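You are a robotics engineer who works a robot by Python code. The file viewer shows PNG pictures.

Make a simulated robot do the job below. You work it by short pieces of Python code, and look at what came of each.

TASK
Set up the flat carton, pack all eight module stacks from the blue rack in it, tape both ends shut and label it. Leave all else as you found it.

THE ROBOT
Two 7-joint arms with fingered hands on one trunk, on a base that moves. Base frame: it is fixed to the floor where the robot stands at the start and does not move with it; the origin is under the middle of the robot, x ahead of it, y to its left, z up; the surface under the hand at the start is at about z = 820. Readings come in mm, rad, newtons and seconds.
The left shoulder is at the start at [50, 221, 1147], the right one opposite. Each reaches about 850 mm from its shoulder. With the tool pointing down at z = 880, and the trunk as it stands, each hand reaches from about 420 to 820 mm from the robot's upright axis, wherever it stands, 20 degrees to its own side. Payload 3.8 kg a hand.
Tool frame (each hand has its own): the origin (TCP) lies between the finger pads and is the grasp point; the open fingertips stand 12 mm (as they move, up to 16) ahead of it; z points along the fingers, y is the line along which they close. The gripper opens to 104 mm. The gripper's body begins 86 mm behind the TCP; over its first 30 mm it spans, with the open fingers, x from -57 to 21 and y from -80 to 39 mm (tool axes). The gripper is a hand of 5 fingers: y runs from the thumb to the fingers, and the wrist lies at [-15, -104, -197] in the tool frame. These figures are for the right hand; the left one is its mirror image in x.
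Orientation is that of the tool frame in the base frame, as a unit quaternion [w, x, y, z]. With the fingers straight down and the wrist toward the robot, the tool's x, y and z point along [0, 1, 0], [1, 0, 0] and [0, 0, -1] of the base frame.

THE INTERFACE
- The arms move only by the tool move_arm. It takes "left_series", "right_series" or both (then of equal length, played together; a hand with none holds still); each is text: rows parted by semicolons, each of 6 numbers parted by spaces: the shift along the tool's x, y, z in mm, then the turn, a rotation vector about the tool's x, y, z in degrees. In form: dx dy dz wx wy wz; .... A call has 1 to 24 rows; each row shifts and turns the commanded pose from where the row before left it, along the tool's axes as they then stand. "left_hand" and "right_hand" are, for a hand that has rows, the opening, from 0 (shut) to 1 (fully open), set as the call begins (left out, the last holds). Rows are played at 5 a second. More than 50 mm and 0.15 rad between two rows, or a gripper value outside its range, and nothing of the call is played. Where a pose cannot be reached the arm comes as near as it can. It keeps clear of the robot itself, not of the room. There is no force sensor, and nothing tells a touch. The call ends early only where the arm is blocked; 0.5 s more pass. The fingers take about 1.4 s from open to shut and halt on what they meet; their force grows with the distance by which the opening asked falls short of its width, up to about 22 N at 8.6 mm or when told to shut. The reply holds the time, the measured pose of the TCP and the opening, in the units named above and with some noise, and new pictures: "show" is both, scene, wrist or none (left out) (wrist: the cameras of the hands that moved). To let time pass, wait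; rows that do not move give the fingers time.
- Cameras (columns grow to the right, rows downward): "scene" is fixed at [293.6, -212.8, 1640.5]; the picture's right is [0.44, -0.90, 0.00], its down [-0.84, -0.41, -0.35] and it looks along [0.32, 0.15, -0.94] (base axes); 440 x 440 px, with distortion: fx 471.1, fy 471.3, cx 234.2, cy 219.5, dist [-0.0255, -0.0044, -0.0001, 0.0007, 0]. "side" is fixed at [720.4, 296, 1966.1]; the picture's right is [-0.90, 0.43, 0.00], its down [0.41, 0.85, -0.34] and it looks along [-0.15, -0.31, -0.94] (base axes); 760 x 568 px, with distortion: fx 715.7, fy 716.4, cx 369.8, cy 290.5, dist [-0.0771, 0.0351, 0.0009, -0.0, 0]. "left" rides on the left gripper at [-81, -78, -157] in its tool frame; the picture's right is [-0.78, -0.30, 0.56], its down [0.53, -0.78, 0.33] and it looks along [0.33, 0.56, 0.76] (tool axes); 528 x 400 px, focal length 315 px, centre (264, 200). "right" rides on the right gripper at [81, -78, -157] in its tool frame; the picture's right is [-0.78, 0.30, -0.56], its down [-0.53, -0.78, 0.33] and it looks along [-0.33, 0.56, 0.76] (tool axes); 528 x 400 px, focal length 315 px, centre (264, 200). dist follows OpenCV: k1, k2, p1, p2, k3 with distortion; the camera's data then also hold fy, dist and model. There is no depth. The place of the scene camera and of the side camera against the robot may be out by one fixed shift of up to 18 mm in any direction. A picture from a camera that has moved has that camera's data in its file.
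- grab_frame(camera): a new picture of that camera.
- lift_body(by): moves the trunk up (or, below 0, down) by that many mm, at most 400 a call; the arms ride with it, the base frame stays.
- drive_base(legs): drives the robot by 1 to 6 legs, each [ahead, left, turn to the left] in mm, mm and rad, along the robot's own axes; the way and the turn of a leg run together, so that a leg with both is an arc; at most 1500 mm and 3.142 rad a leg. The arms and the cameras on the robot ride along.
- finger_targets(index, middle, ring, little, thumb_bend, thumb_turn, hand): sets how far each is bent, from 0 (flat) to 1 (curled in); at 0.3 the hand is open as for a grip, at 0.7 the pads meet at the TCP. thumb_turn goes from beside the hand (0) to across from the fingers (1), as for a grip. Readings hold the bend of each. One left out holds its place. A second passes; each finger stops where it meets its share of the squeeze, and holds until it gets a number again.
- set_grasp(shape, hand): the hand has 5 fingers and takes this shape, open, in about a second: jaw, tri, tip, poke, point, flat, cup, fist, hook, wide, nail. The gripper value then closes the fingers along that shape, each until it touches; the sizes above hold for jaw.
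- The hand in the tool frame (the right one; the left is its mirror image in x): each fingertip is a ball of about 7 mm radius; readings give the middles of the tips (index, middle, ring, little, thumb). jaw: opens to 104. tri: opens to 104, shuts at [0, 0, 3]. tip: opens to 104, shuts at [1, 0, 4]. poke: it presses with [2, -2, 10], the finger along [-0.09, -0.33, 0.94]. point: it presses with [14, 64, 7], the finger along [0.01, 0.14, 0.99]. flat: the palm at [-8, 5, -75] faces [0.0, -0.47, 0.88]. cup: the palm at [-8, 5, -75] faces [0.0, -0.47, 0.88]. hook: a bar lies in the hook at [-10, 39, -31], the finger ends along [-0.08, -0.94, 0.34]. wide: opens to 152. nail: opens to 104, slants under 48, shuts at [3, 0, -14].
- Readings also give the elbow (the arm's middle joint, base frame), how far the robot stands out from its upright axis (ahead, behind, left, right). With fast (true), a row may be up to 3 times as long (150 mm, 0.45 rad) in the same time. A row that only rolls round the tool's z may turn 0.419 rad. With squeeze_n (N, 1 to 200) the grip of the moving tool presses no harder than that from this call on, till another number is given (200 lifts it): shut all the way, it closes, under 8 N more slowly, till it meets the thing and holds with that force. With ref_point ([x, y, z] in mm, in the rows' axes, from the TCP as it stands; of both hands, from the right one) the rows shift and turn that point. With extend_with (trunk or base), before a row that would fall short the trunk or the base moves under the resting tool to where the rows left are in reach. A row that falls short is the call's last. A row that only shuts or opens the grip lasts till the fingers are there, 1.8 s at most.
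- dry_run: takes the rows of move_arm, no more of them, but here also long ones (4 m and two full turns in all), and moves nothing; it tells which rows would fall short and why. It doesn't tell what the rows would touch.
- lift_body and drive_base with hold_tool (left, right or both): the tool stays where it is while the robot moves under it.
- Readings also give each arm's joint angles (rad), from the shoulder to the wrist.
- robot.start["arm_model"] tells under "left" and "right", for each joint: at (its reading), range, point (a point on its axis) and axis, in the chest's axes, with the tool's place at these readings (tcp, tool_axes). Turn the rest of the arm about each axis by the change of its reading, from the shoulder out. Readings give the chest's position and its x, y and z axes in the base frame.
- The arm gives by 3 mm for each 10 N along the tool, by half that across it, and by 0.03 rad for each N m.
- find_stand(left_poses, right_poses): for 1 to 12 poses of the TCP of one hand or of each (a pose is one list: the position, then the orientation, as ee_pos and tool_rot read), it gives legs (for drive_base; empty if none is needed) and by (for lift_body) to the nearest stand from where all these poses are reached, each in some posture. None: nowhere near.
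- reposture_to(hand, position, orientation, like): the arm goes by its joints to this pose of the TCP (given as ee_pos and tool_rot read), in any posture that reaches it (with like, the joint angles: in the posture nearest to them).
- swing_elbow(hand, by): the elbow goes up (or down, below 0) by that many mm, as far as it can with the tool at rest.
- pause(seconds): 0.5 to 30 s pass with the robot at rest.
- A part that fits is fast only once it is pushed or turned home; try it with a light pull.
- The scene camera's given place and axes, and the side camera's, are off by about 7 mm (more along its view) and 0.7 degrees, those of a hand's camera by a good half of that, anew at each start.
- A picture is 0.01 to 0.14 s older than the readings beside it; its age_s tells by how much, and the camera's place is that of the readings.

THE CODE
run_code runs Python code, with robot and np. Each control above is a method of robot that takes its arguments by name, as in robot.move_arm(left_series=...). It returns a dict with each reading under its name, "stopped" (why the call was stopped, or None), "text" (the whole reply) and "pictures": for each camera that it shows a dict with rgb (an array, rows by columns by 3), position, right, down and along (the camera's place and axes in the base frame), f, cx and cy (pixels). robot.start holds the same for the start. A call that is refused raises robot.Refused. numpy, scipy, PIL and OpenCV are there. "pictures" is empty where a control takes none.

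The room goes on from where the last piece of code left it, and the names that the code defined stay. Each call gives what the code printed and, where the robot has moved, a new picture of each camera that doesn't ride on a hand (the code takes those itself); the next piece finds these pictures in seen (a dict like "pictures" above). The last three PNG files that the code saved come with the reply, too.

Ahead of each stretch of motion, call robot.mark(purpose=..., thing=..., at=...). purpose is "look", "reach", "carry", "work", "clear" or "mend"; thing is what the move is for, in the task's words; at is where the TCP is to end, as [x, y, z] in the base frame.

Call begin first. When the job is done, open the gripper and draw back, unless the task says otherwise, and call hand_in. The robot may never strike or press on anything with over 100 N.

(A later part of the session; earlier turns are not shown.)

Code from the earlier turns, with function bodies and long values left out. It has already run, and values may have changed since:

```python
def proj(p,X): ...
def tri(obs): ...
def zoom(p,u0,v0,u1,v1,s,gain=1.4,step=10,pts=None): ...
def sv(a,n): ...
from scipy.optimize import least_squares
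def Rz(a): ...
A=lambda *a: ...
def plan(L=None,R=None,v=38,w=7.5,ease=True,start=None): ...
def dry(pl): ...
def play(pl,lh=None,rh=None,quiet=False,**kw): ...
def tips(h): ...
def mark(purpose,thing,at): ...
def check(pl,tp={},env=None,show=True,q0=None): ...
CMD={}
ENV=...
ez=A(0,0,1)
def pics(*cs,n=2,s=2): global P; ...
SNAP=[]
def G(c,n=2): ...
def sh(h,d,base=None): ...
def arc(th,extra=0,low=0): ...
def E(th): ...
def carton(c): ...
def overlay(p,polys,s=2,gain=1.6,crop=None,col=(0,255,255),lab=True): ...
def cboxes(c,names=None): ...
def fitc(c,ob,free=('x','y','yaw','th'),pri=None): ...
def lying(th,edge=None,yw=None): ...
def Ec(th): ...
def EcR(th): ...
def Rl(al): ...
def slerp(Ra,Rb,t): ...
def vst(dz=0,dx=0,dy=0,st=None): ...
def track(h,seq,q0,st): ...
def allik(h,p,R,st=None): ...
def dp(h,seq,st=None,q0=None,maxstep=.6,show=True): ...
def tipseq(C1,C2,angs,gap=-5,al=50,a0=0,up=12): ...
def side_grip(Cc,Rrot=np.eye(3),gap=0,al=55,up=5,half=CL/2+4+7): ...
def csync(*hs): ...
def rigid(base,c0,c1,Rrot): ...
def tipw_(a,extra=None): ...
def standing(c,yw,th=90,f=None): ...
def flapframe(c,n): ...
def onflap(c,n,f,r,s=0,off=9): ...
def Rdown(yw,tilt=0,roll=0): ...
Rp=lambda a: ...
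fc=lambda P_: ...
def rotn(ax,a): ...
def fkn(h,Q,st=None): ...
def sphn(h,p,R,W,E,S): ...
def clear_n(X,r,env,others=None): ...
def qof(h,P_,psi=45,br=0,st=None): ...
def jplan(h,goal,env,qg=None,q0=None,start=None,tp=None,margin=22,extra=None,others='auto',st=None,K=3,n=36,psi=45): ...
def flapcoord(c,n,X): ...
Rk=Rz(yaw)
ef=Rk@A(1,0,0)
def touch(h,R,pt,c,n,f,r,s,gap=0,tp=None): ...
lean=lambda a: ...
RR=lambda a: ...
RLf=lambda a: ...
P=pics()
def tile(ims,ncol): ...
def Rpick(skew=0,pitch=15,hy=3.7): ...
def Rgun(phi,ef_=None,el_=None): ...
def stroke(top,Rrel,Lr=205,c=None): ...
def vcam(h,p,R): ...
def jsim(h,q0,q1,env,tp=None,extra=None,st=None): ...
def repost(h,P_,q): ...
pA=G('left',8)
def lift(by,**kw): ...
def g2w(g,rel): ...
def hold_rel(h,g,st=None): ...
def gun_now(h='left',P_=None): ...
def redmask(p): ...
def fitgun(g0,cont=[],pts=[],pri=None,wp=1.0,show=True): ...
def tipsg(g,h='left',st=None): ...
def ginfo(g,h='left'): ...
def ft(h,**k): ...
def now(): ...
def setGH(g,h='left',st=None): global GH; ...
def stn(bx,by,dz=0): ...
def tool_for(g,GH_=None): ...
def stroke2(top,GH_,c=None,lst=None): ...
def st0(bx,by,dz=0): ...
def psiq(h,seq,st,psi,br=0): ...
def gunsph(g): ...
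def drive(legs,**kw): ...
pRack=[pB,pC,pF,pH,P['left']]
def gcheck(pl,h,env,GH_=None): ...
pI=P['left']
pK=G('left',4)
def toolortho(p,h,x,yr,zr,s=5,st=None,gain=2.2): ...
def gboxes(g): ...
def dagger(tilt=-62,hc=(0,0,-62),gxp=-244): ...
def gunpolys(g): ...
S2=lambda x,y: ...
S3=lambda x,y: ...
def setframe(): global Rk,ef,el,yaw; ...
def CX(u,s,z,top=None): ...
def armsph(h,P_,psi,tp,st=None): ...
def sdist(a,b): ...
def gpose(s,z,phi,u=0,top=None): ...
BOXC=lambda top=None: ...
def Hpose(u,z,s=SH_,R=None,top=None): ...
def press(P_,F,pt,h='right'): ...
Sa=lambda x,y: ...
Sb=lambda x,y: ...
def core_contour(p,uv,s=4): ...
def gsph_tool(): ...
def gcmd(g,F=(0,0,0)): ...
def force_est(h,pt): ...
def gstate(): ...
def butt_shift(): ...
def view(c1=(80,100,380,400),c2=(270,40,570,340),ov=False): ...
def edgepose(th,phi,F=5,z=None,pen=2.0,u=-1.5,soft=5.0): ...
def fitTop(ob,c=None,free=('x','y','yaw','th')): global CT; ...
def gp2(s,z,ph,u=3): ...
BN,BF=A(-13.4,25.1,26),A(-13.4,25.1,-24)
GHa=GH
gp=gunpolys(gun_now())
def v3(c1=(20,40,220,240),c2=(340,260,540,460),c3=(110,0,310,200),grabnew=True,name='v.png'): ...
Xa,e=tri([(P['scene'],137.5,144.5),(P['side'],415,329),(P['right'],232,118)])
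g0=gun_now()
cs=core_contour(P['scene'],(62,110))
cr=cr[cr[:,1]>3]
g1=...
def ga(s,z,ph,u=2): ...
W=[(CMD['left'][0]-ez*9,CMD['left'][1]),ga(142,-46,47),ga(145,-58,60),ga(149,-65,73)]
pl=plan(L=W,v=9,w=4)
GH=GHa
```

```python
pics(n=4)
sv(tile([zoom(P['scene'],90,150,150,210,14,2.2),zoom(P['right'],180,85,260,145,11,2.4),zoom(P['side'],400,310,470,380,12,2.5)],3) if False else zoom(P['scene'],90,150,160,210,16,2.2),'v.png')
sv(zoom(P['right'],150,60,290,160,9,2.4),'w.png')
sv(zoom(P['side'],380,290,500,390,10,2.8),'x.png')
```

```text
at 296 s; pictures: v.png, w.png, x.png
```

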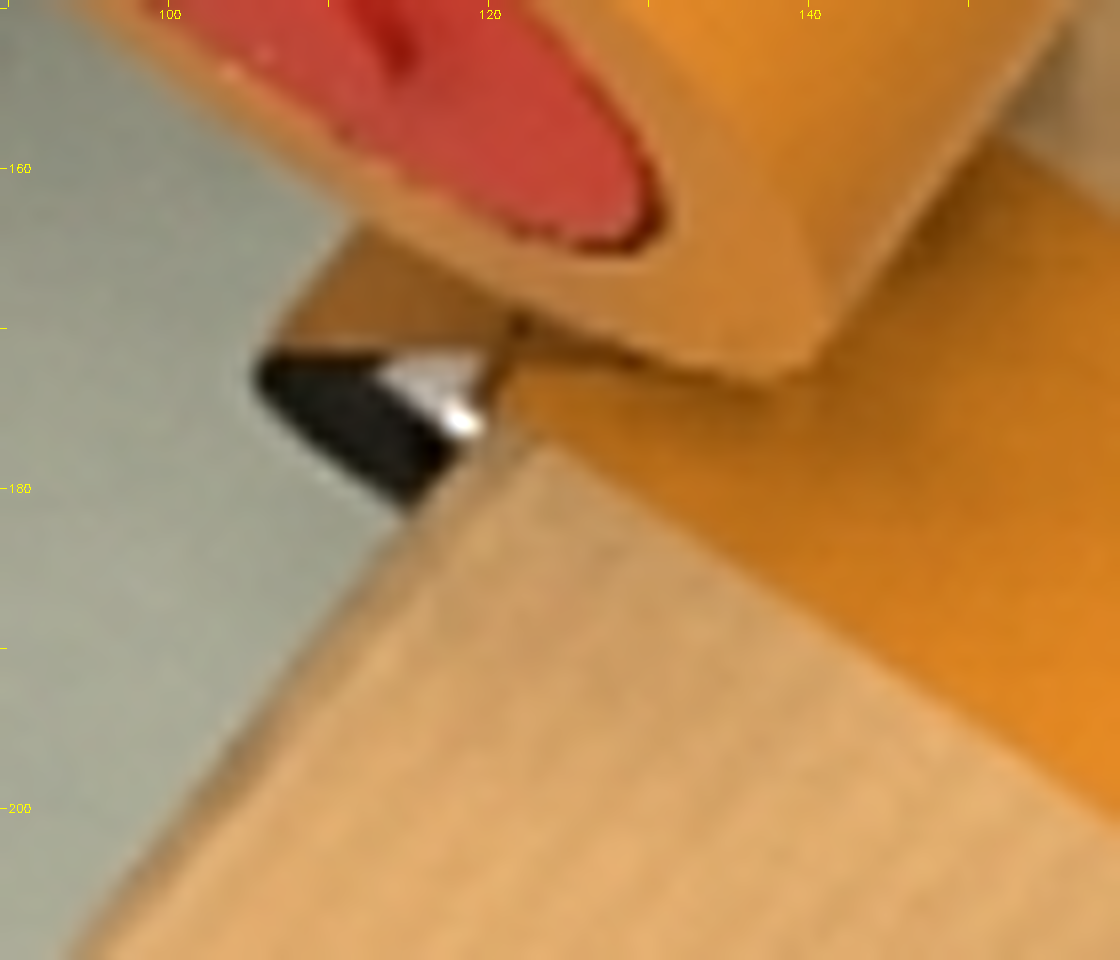

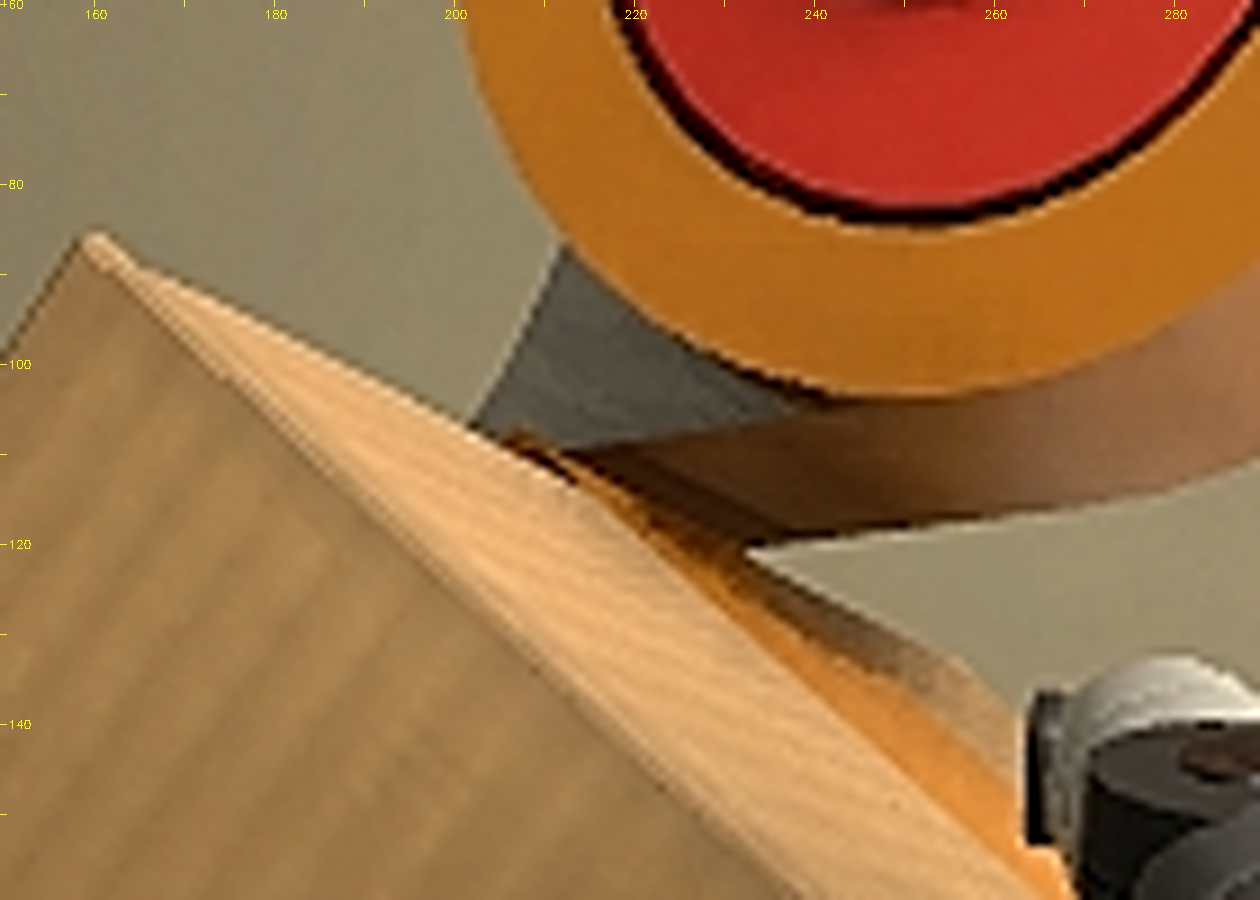

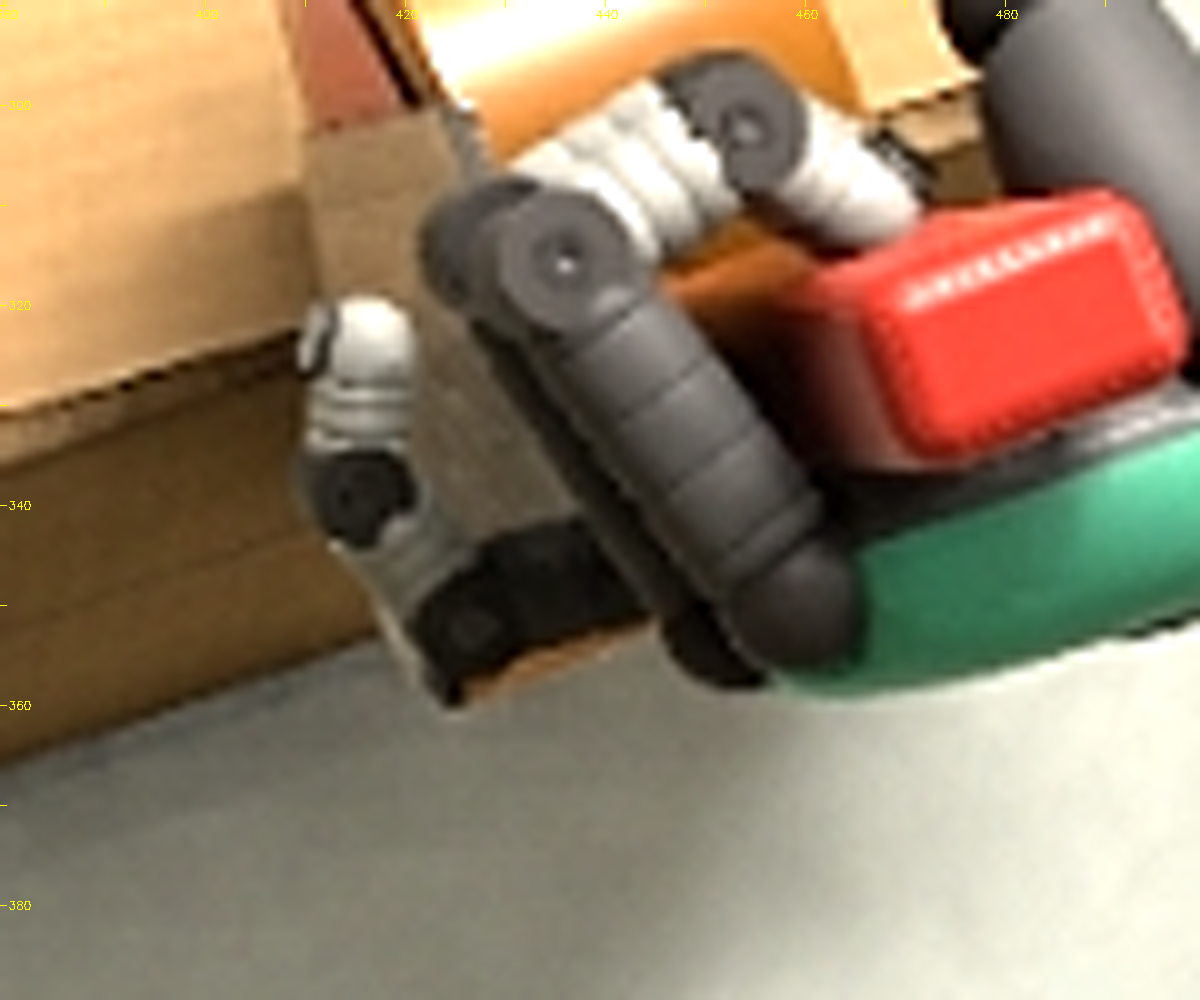

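```python
W=[ga(160,-48,66),ga(164,-22,52)]
pl=plan(L=W,v=14,w=5); print(len(pl['left']),dry(pl))
mark('clear','tape gun',W[-1][0])
play(pl); gstate()
pics(n=4)
sv(tile([zoom(P['scene'],70,120,170,220,8,2.0),zoom(P['right'],130,50,250,170,8*100/120 if False else 7,2.2)[:800,:800] if False else zoom(P['right'],140,60,240,160,8,2.2),zoom(P['side'],390,290,490,390,8,2.8)],3),'v.png')
```

```text
9 every row is in reach
left t=299.5 pos [ 565.7  193.5 1239.6] err [-0.19  1.31 -0.06] rot err [ 0.15 -0.31 -0.12] w 72.9 bend [0.99, 0.99, 0.98, 0.53, 0.0, 1.0] q [ 2.05  0.95 -2.11  1.25  1.35  0.51  2.74]
roller u,s,z [  2.6 166.2 -22.6] phi 52.2 axis [ 1.   -0.    0.01] M(u,s,z) [ 0.11 -0.16 -0.07] Fperp [0.2 0.1 0.1]
at 299 s; pictures: scene, side
```

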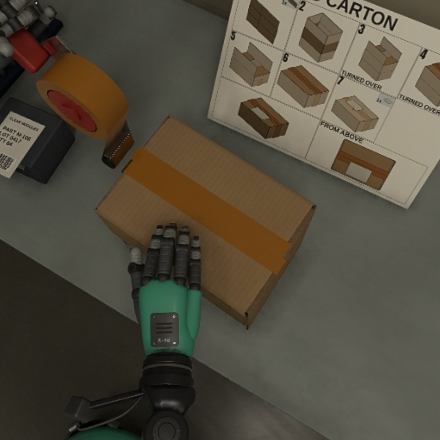

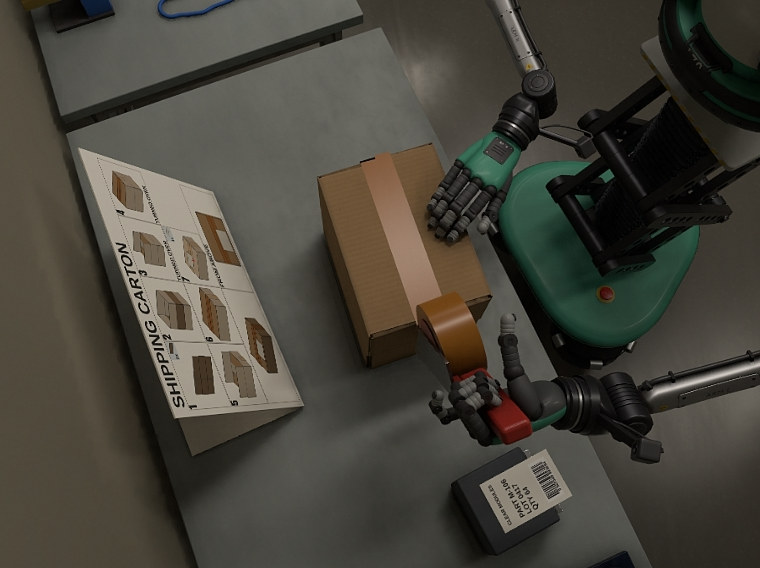

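View /workdir/runs/start0/v.png

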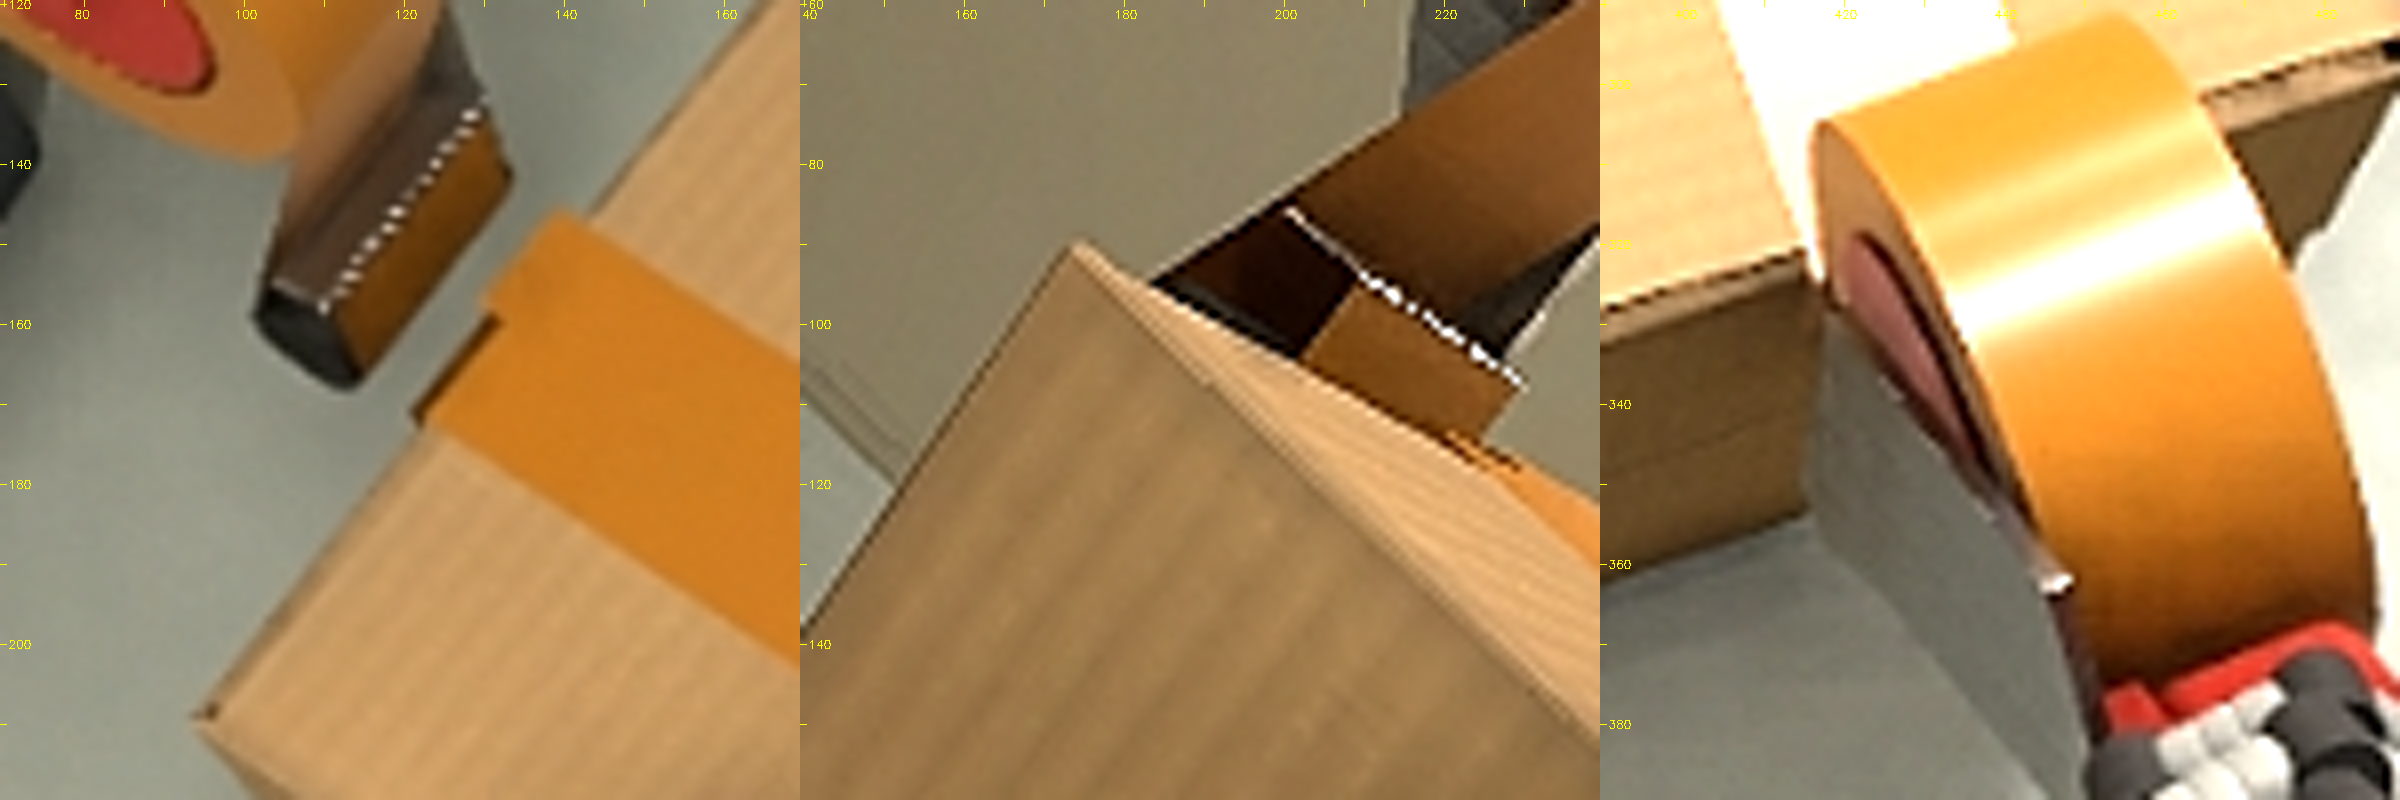

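```python
print(len(pRack))
for i,p in enumerate(pRack+[pA,pI,pK]):
    if 'rgb' not in p: print(i,p.keys()); continue
    print(i,p['position'].round(),p['along'].round(2))
ims=[zoom(p,0,0,528,400,1,1.5) for p in pRack+[x if 'rgb' in x else x['left'] for x in (pA,pI,pK)]]
sv(tile(ims,4),'v.png')
print(len(SNAP))
c=A(585,600,890)
for i,(st,Ps) in enumerate(SNAP):
    p=Ps['left']; d=c-p['position']; 
    if d@p['along']/np.linalg.norm(d)>.75: print(i,round(st['time_s']),p['position'].round(),round(np.linalg.norm(d)),proj(p,c)[0].round())
```

```text
5
0 [ 633.  192. 1071.] [ 0.26  0.67 -0.7 ]
1 [ 774.  230. 1023.] [-0.07  0.61 -0.79]
2 [ 726.  226. 1096.] [ 0.12  0.63 -0.77]
3 [ 716.  226. 1141.] [ 0.12  0.63 -0.77]
4 [ 554.  126. 1140.] [ 0.12  0.63 -0.77]
5 [ 633.  193. 1271.] [ 0.26  0.66 -0.7 ]
6 [ 216.   95. 1018.] [ 0.58  0.58 -0.58]
7 [193.  89. 987.] [ 0.6   0.61 -0.52]
84
43 133 [ 633.  193. 1271.] 560 [169. 269.]
44 142 [ 633.  192. 1072.] 449 [ 78. 192.]
45 151 [ 774.  230. 1023.] 436 [ 35. 113.]
46 156 [ 774.  230. 1023.] 436 [ 35. 112.]
47 160 [ 770.  230. 1054.] 445 [ 63. 128.]
48 165 [ 726.  226. 1096.] 449 [ 68. 136.]
49 168 [ 726.  226. 1096.] 450 [ 66. 136.]
50 174 [ 716.  226. 1141.] 469 [ 97. 162.]
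51 178 [ 554.  126. 1140.] 537 [198.  84.]
52 187 [ 216.   95. 1018.] 639 [241.  55.]
53 192 [193.  88. 985.] 652 [250.  62.]
54 195 [193.  89. 987.] 651 [250.  61.]
at 299 s; pictures: none, as the robot has not moved
```

View /workdir/runs/start0/v.png

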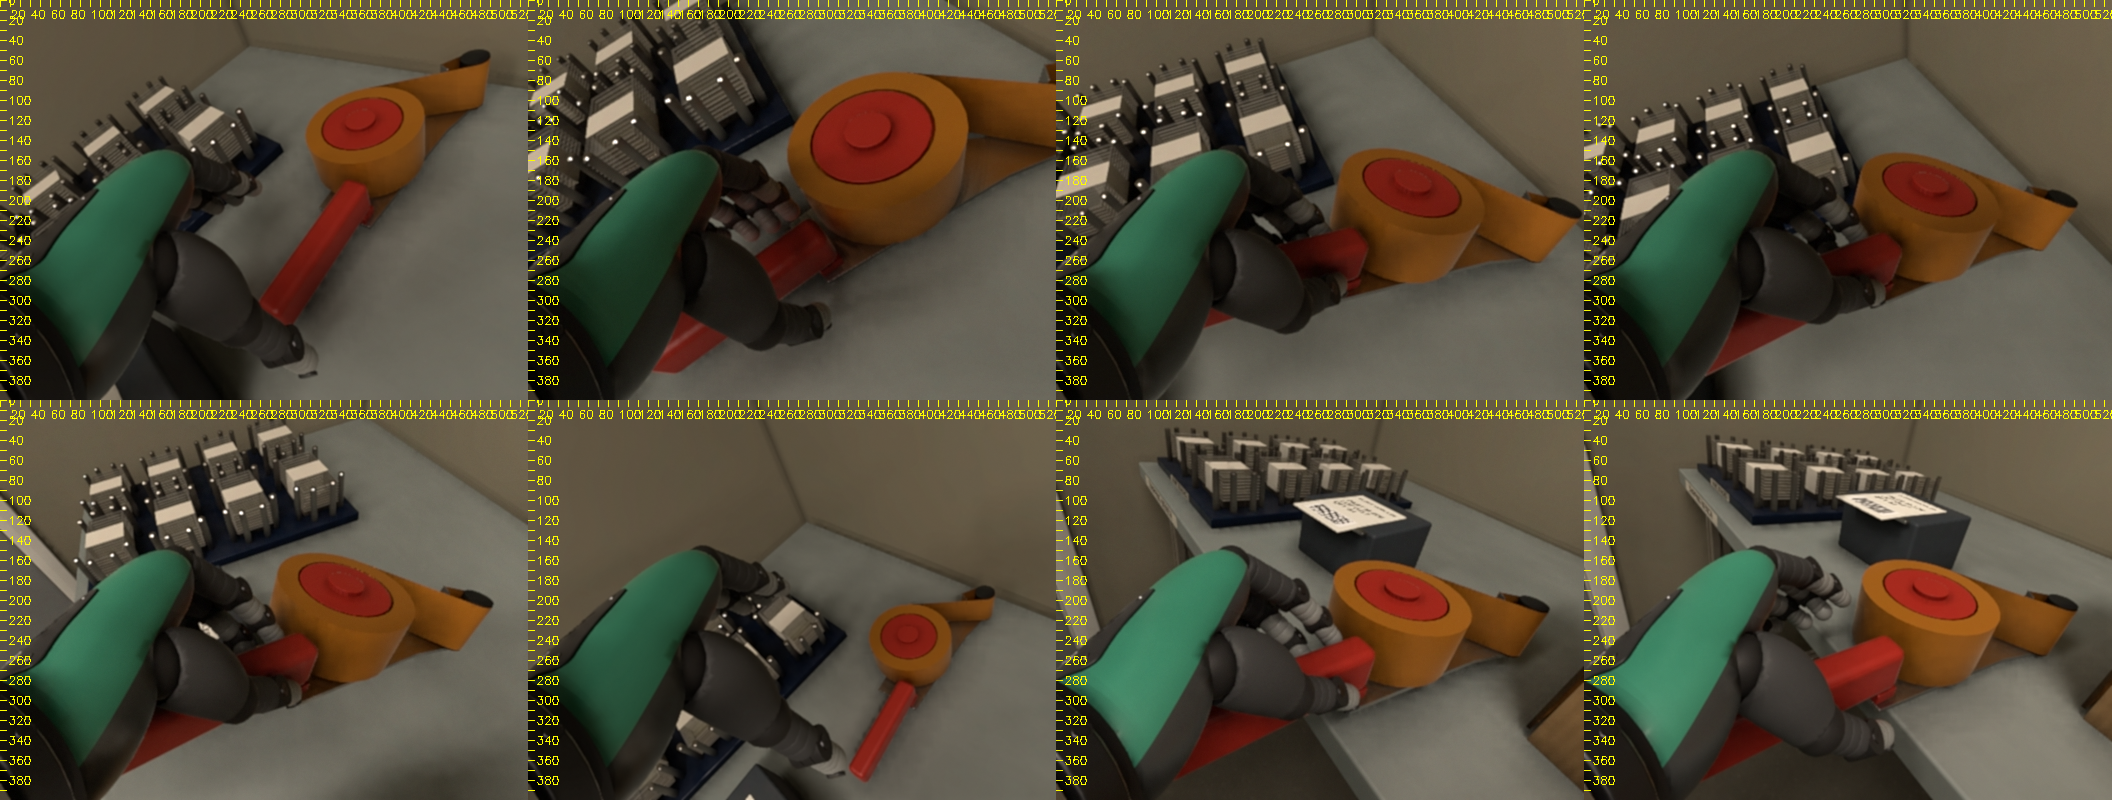

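```python
sv(zoom(pRack[4],70,10,370,190,7,1.9),'a.png')
sv(zoom(pRack[1],0,0,280,190,7,1.9),'b.png')
sv(zoom(pRack[2],0,30,290,240,7,1.9),'c.png')
```

```text
at 299 s; pictures: b.png
```

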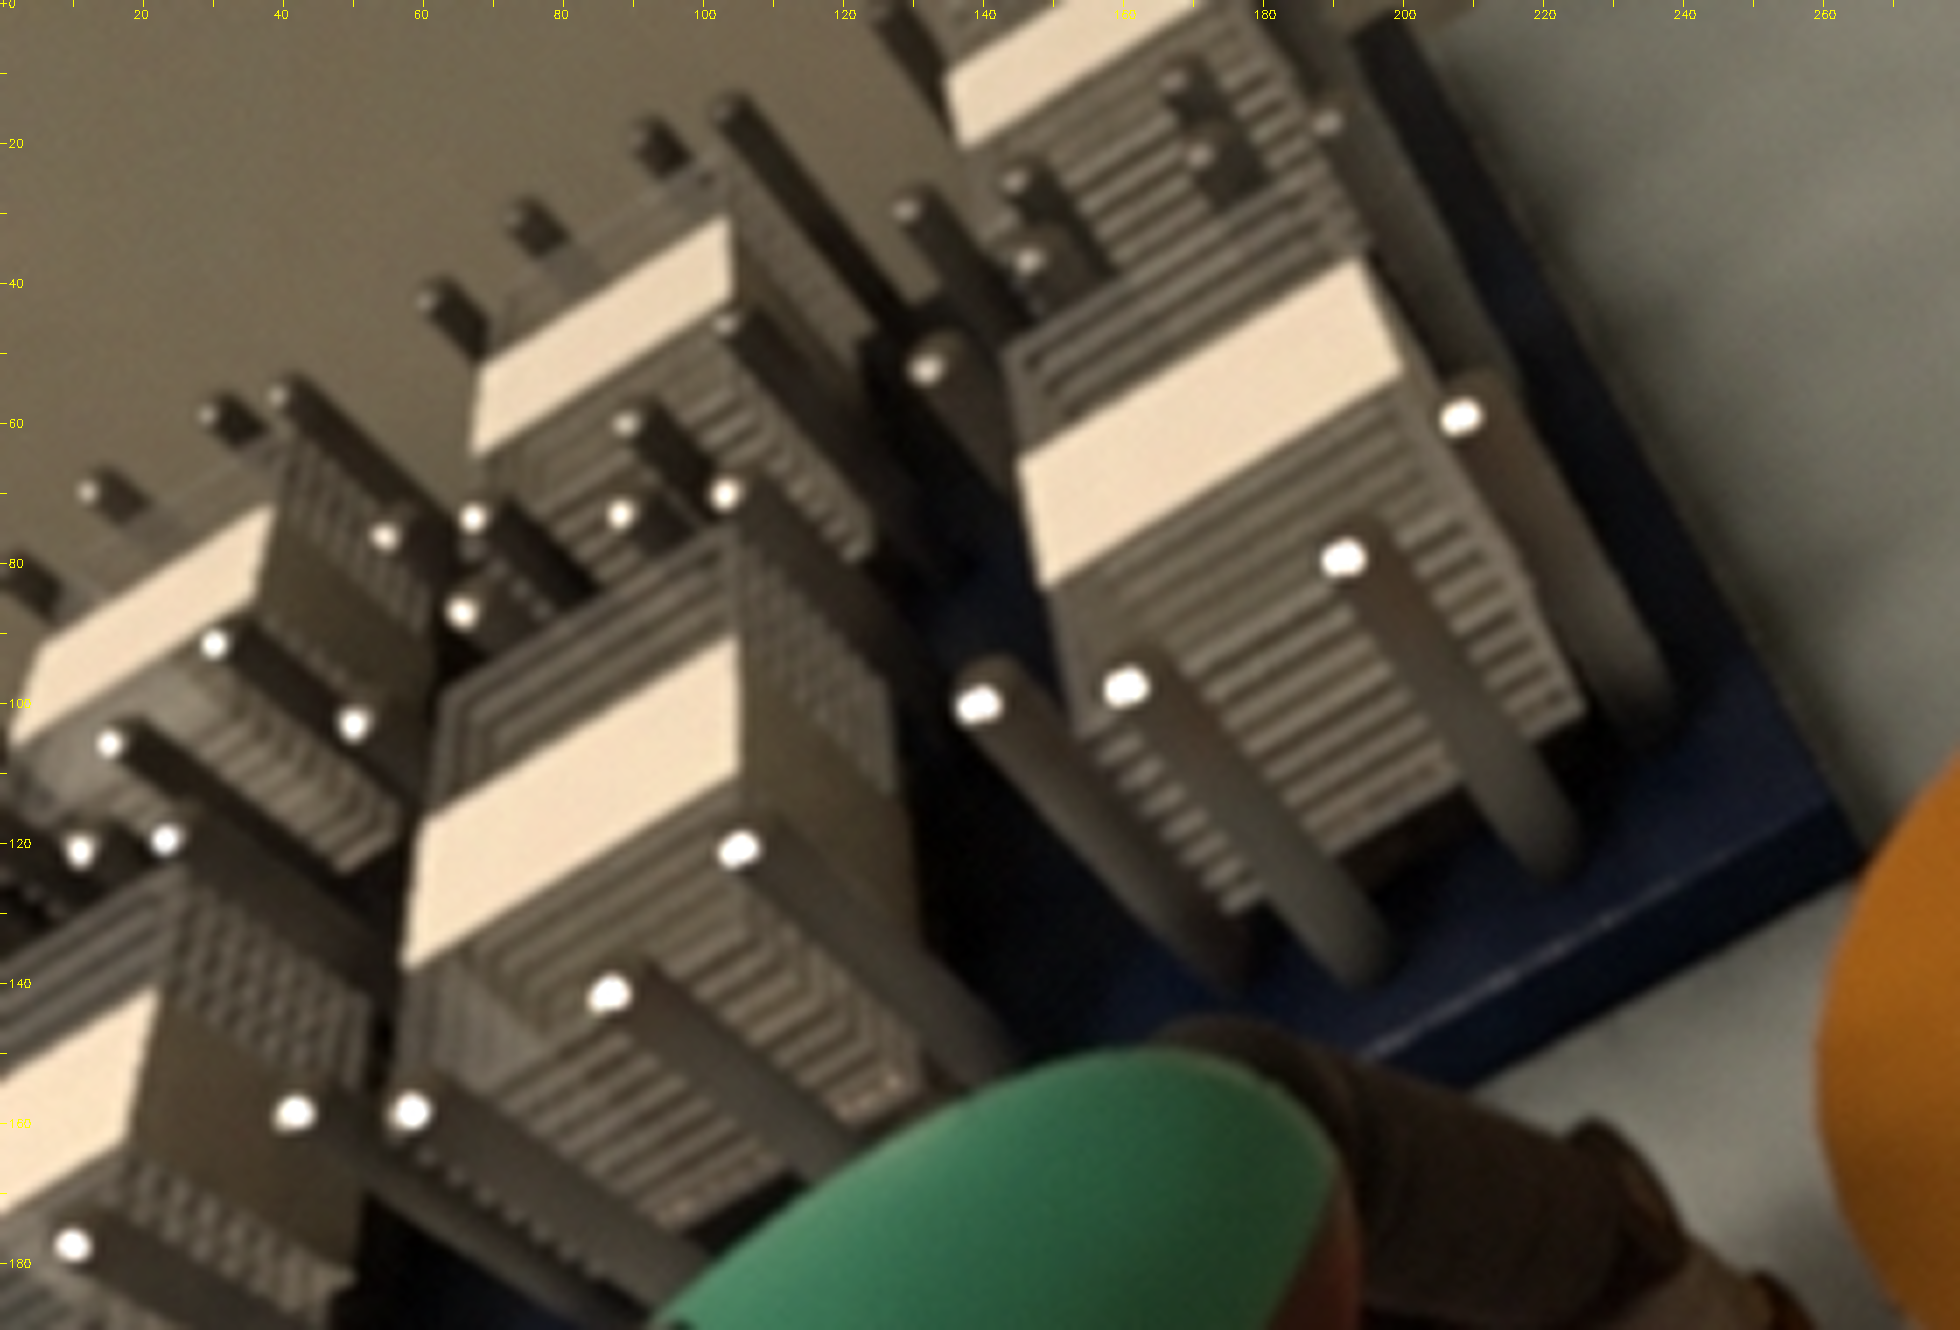

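View /workdir/runs/start0/a.png

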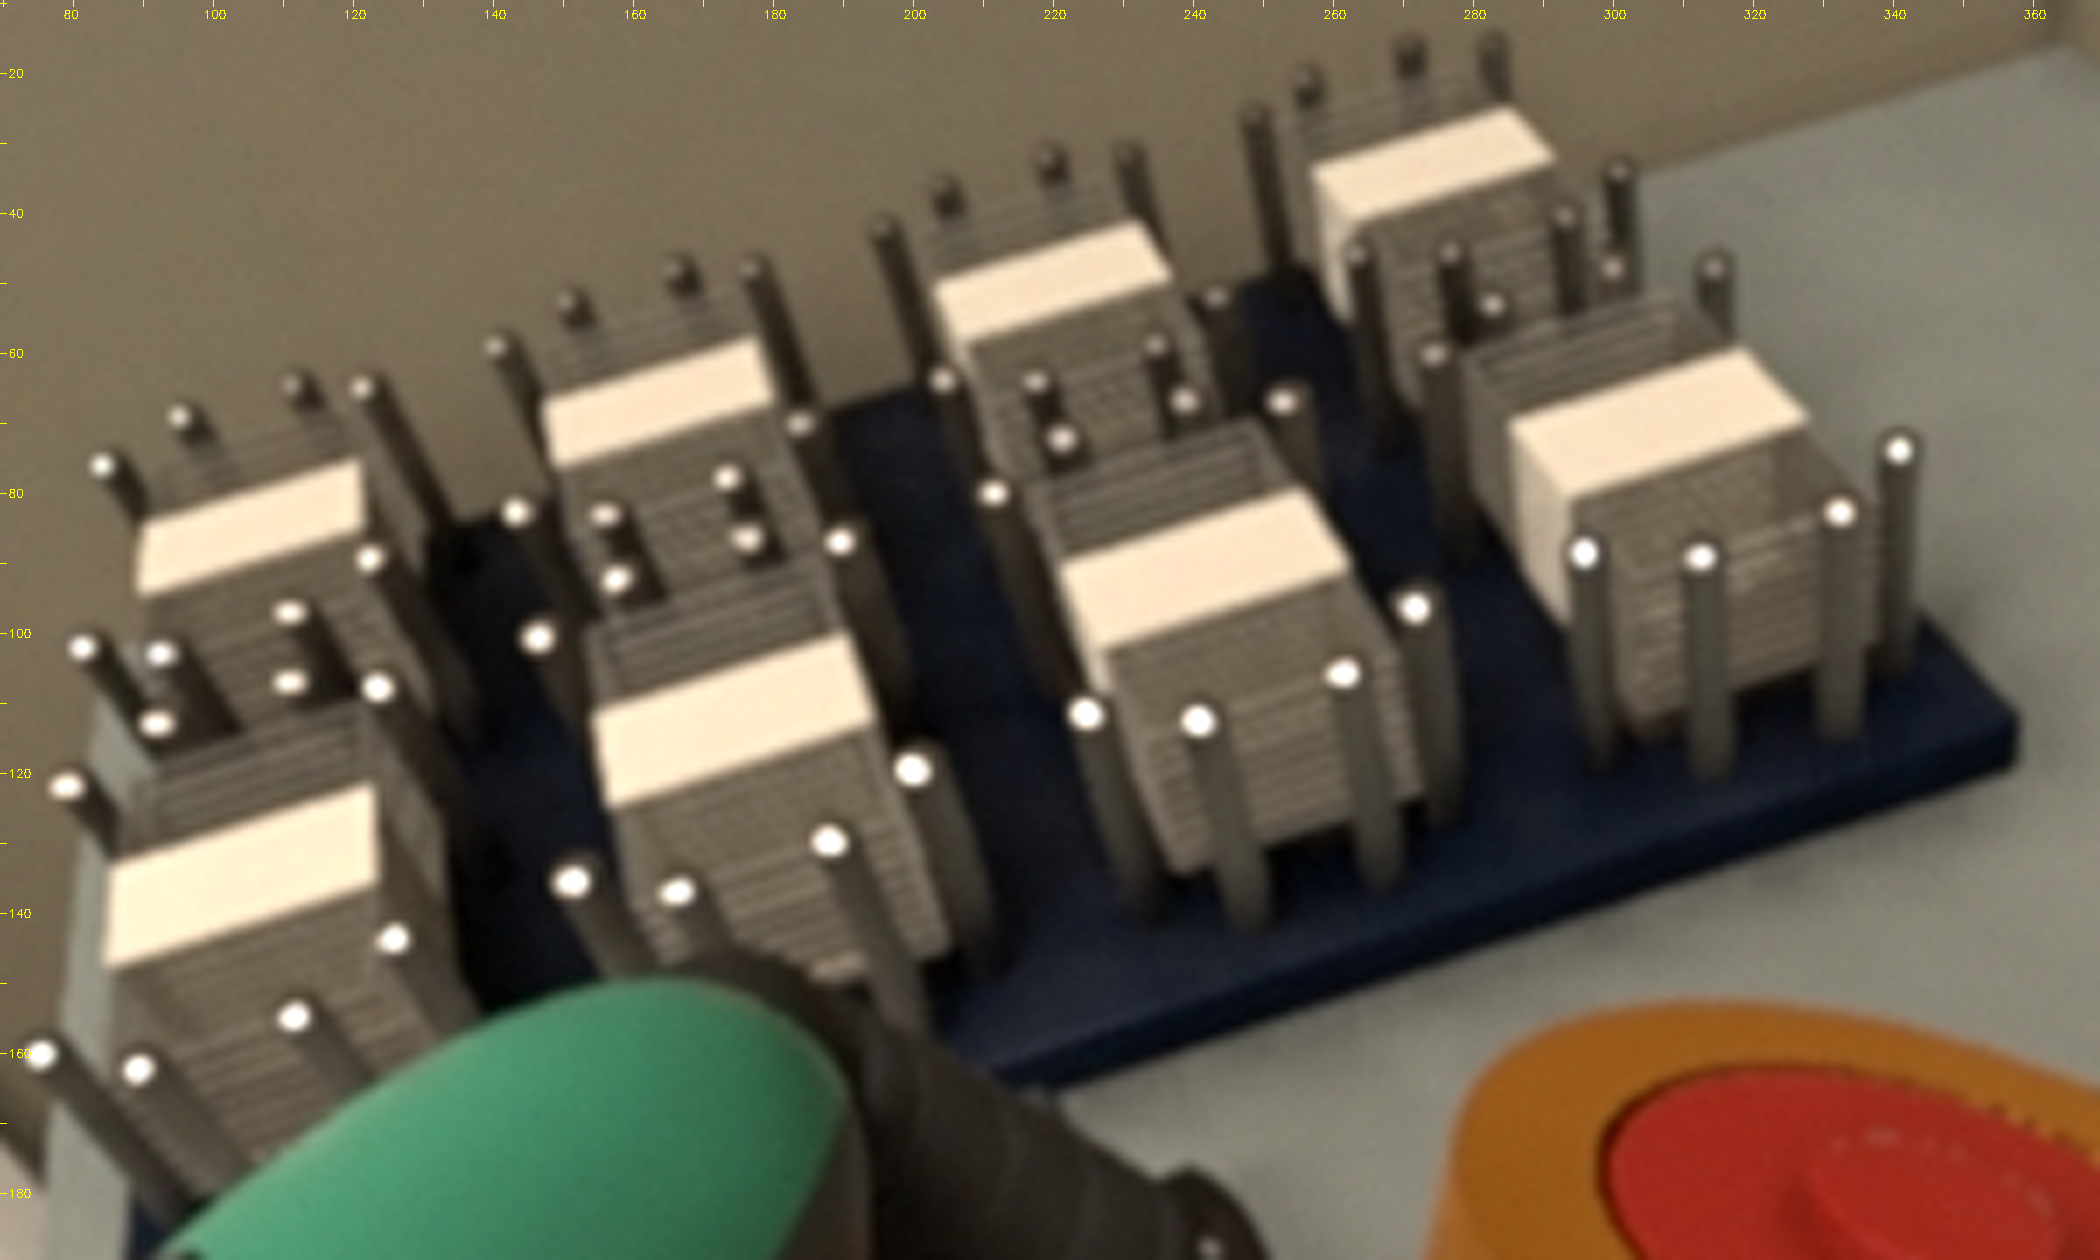

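View /workdir/runs/start0/c.png

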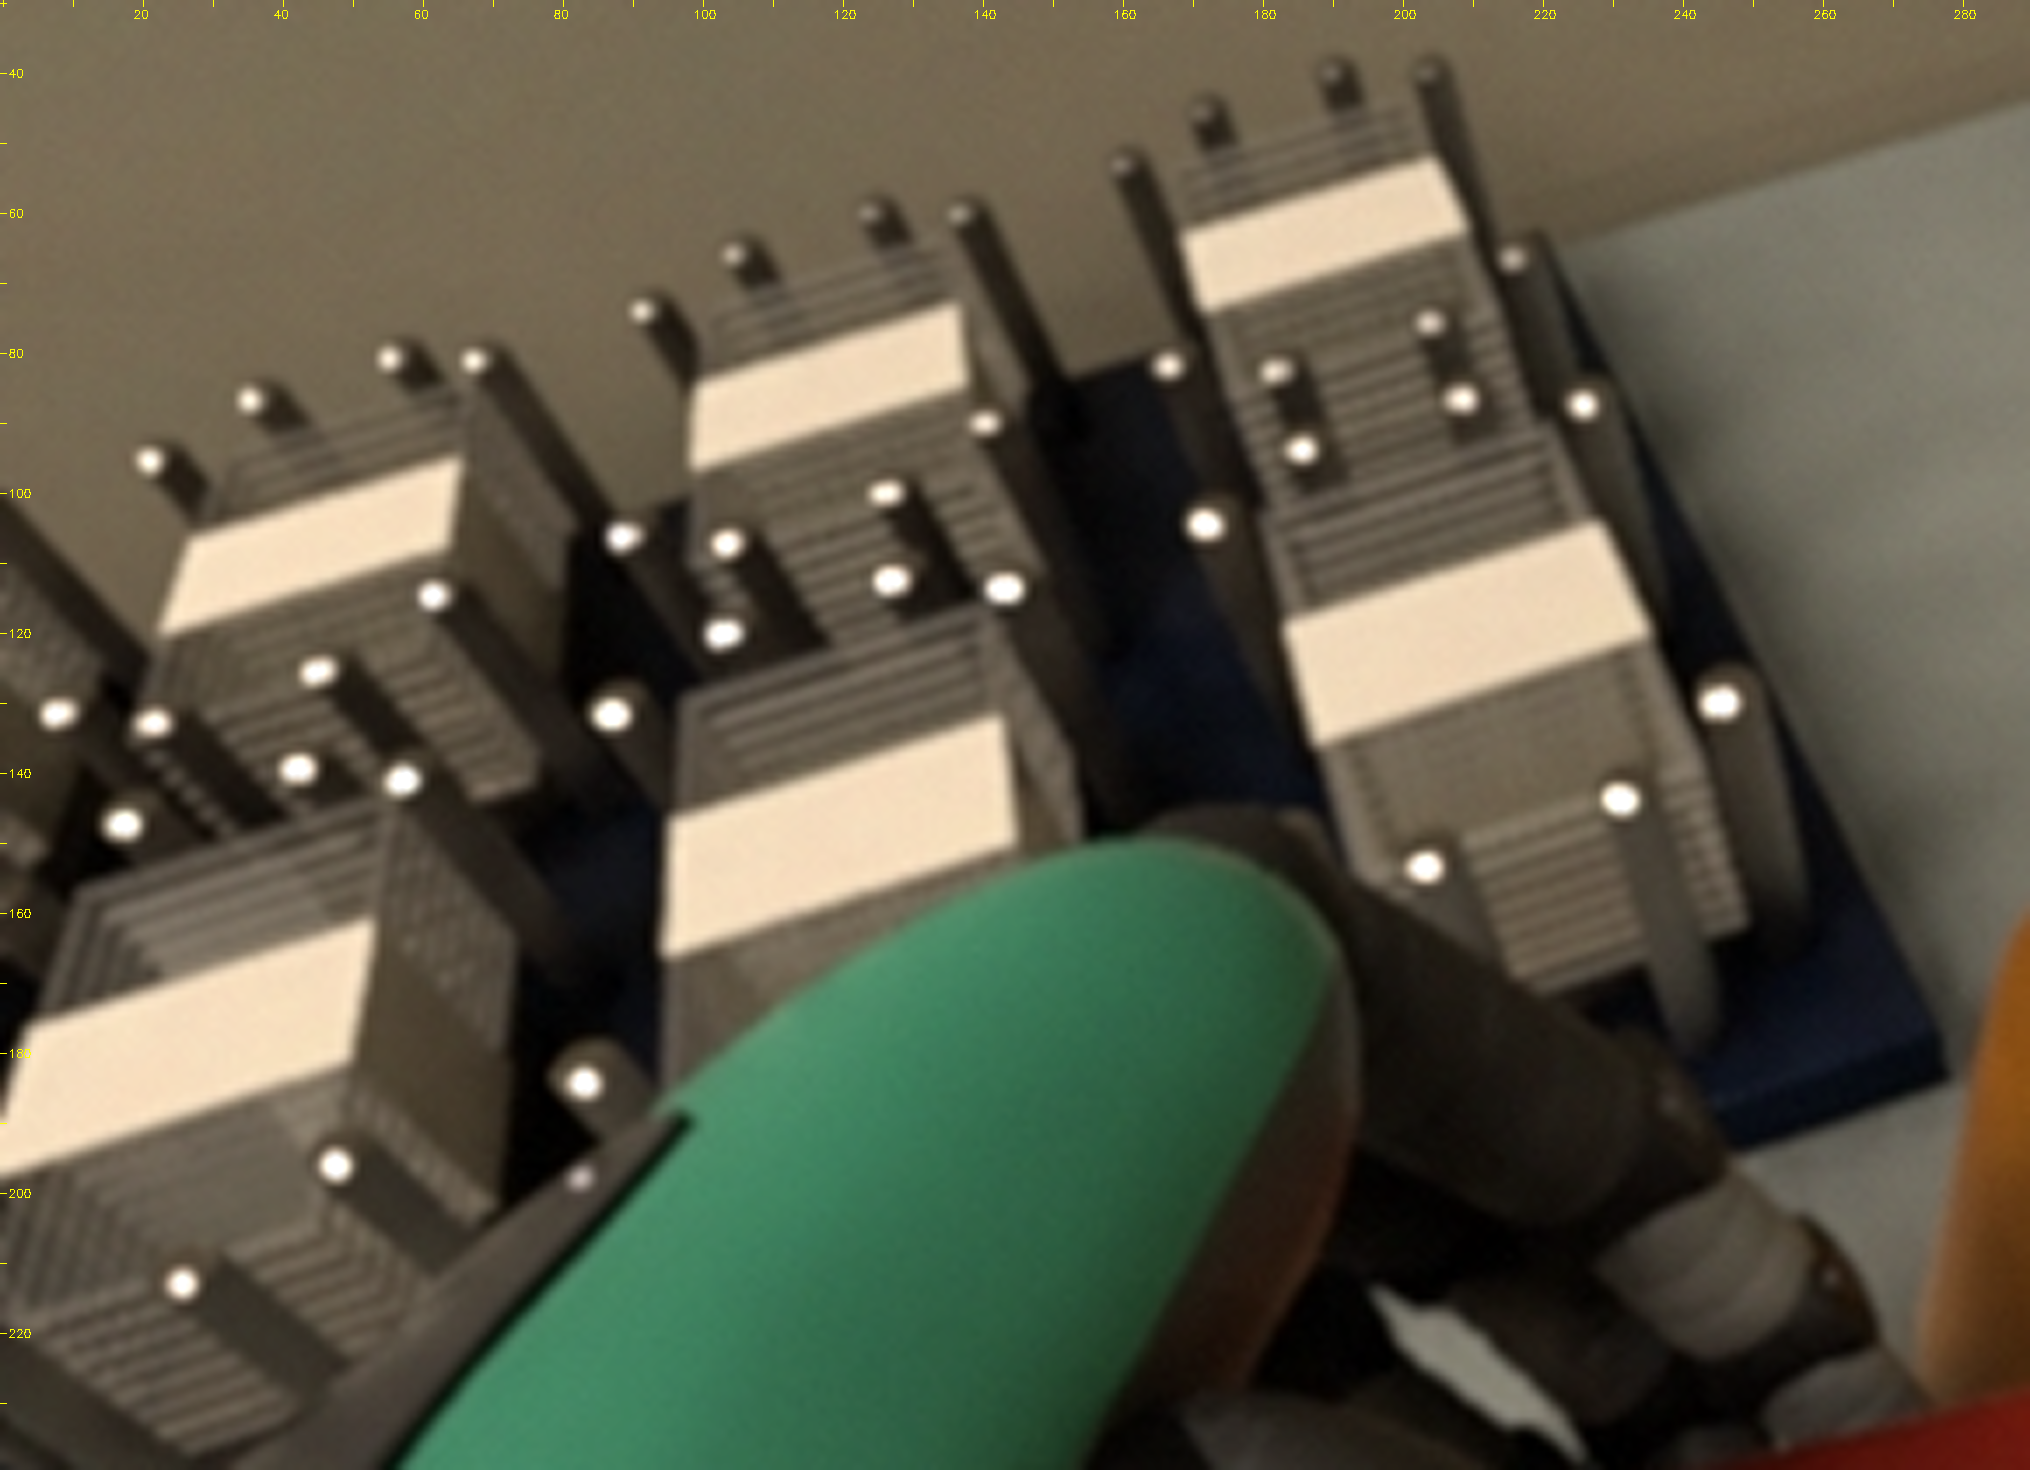

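```python
pa,pb,pc=pRack[4],pRack[1],pRack[2]
cv_=lambda p,x,y:(p,)+((70+x/7-.5,10+y/7-.5) if p is pa else (x/7-.5,y/7-.5) if p is pb else (x/7-.5,30+y/7-.5))
bands=[(pa,3,0,[(1510,425),(1745,348),(1808,415),(1572,497)]),(pa,2,0,[(1060,567),(1302,490),(1350,565),(1103,648)]),(pa,1,0,[(592,715),(846,636),(872,720),(610,808)]),(pa,0,0,[(108,868),(372,786),(378,880),(105,966)]),
(pa,3,1,[(1313,172),(1510,106),(1556,157),(1355,220)]),(pa,2,1,[(935,288),(1138,222),(1172,276),(968,342)]),(pa,1,1,[(543,405),(756,338),(775,400),(557,466)]),(pa,0,1,[(143,530),(360,460),(364,526),(137,595)]),
(pb,3,0,[(1017,460),(1360,258),(1402,370),(1043,588)]),(pb,2,0,[(422,828),(735,640),(741,768),(404,970)]),(pb,2,1,[(480,372),(727,217),(732,295),(472,456)]),(pb,1,1,[(42,652),(273,506),(255,596),(8,750)]),
(pc,3,0,[(1284,625),(1602,521),(1650,633),(1314,746)]),(pc,3,1,[(1182,237),(1435,156),(1468,230),(1205,312)]),(pc,2,1,[(694,387),(960,304),(967,383),(688,471)]),(pc,1,1,[(190,541),(463,456),(448,546),(160,636)]),(pc,2,0,[(668,822),(1002,715),(1018,843),(662,958)])]
sg=[(-1,1),(1,1),(1,-1),(-1,-1)]
def rk(x,i,j,d): return A(x[0],x[1],x[2])+Rz(x[3])@(A((i-1.5)*x[4],(j-.5)*x[5],0)+np.array(d,float))
def f(x):
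    r=[]
    for p,i,j,cs_ in bands:
        for (a,b),c in zip(sg,cs_): r.append(proj(p,rk(x,i,j,(a*x[6]/2,b*x[7]/2,0)))[0]-cv_(p,*c)[1:])
    return np.concatenate(r)
s=least_squares(f,[585,590,905,0,100,115,55,30]); RKX=s.x; print(s.x,np.sqrt(np.mean(s.fun**2)))
loc=lambda X,i,j:(Rz(RKX[3]).T@(X-rk(RKX,i,j,(0,0,0)))).round(1)
for n,ob in [('farleft top',[(pb,1005,350),(pc,1258,510),(pa,1462,355)]),('near right bottom',[(pb,1588,708),(pc,1748,920)]),('near left bottom',[(pb,1228,915),(pc,1525,995),(pa,1640,722)]),('near left top',[(pb,1078,735),(pc,1352,870)]),
  ('pin nr side',[(pb,1461,416),(pc,1720,703),(pa,1899,450)]),('pin nr end',[(pb,1343,557),(pc,1621,799),(pa,1840,512)]),('pin nl end',[(pb,1127,688),(pc,1425,866),(pa,1700,557)]),('pin nl side',[(pb,979,705),(pa,1584,553)]),('pin fl side',[(pb,928,369),(pc,1206,524),(pa,1434,354)]),('pin fr side',[(pb,1328,122),(pc,1583,404),(pa,1714,267)]),('pin fl end',[(pb,1028,260),(pc,1302,449),(pa,1492,304)]),
  ('base corner top',[(pb,1828,800),(pc,1935,1035),(pa,2015,712)]),('base corner bottom',[(pb,1865,852),(pc,1948,1075),(pa,2015,762)])]:
    X,e=tri([cv_(*o) for o in ob]); print(n,X.round(),loc(X,3,0),np.round(e,1))
for j in (0,1): print([rk(RKX,i,j,(0,0,0)).round().tolist() for i in range(4)])
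```

```text
[592.47 627.6  884.61  -3.38 105.37 151.02  56.38  34.87] 0.46080728606961213
farleft top [722. 599. 884.] [-27.3  54.4  -0.5] [0.3 0.3 0. ]
near right bottom [771. 490. 849.] [ 28.2 -51.1 -35.3] [0.3 0.3]
near left bottom [721. 496. 847.] [-22.1 -48.4 -37.3] [ 7.  11.7  5.1]
near left top [715. 497. 881.] [-28.4 -47.9  -3.3] [0.5 0.5]
pin nr side [776. 494. 890.] [ 32.9 -46.9   5.4] [0.5 0.9 0.6]
pin nr end [756. 482. 890.] [ 13.4 -60.5   5.1] [0.4 0.8 0.6]
pin nl end [725. 483. 890.] [-16.8 -60.8   5.1] [0.2 0.9 0.8]
pin nl side [707. 498. 890.] [-36.3 -46.6   5.6] [0.1 0.1]
pin fl side [712. 590. 891.] [-36.3  44.9   6.2] [0.4 1.  0.6]
pin fr side [782. 588. 890.] [33.3 46.7  5.4] [0.6 1.  0.5]
pin fl end [733. 603. 891.] [-16.8  59.4   6.2] [0.6 1.1 0.5]
base corner top [792. 467. 834.] [ 50.4 -72.8 -50.3] [0.6 1.9 2.4]
base corner bottom [793. 469. 821.] [ 51.8 -71.2 -63.4] [0.5 1.2 1. ]
[[430.0, 562.0, 885.0], [535.0, 555.0, 885.0], [641.0, 549.0, 885.0], [746.0, 543.0, 885.0]]
[[439.0, 712.0, 885.0], [544.0, 706.0, 885.0], [650.0, 700.0, 885.0], [755.0, 694.0, 885.0]]
at 299 s; pictures: none, as the robot has not moved
```

```python
def rackpolys(zb=-38,ids=None):
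    o={}
    for i in range(4):
        for j in range(2):
            if ids and (i,j) not in ids: continue
            for z in (0,zb): o['s%d%d%d'%(i,j,z)]=np.array([rk(RKX,i,j,(a*28,b*53,z)) for a,b in sg])
    return o
pI_=pI if 'rgb' in pI else pI['left']; pK_=pK if 'rgb' in pK else pK['left']
pr=G('right',8)
sv(overlay(pI_,rackpolys(-50,[(0,0)]),10,2.4,(100,30,260,140)),'a.png')
sv(overlay(pr,rackpolys(-50,[(3,0)]),12,3,(0,10,130,120)),'b.png')
sv(overlay(pb,rackpolys(-50,[(3,0)]),10,3.5,(130,20,270,160)),'c.png')
```

```text
at 299 s; pictures: a.png, b.png, c.png
```

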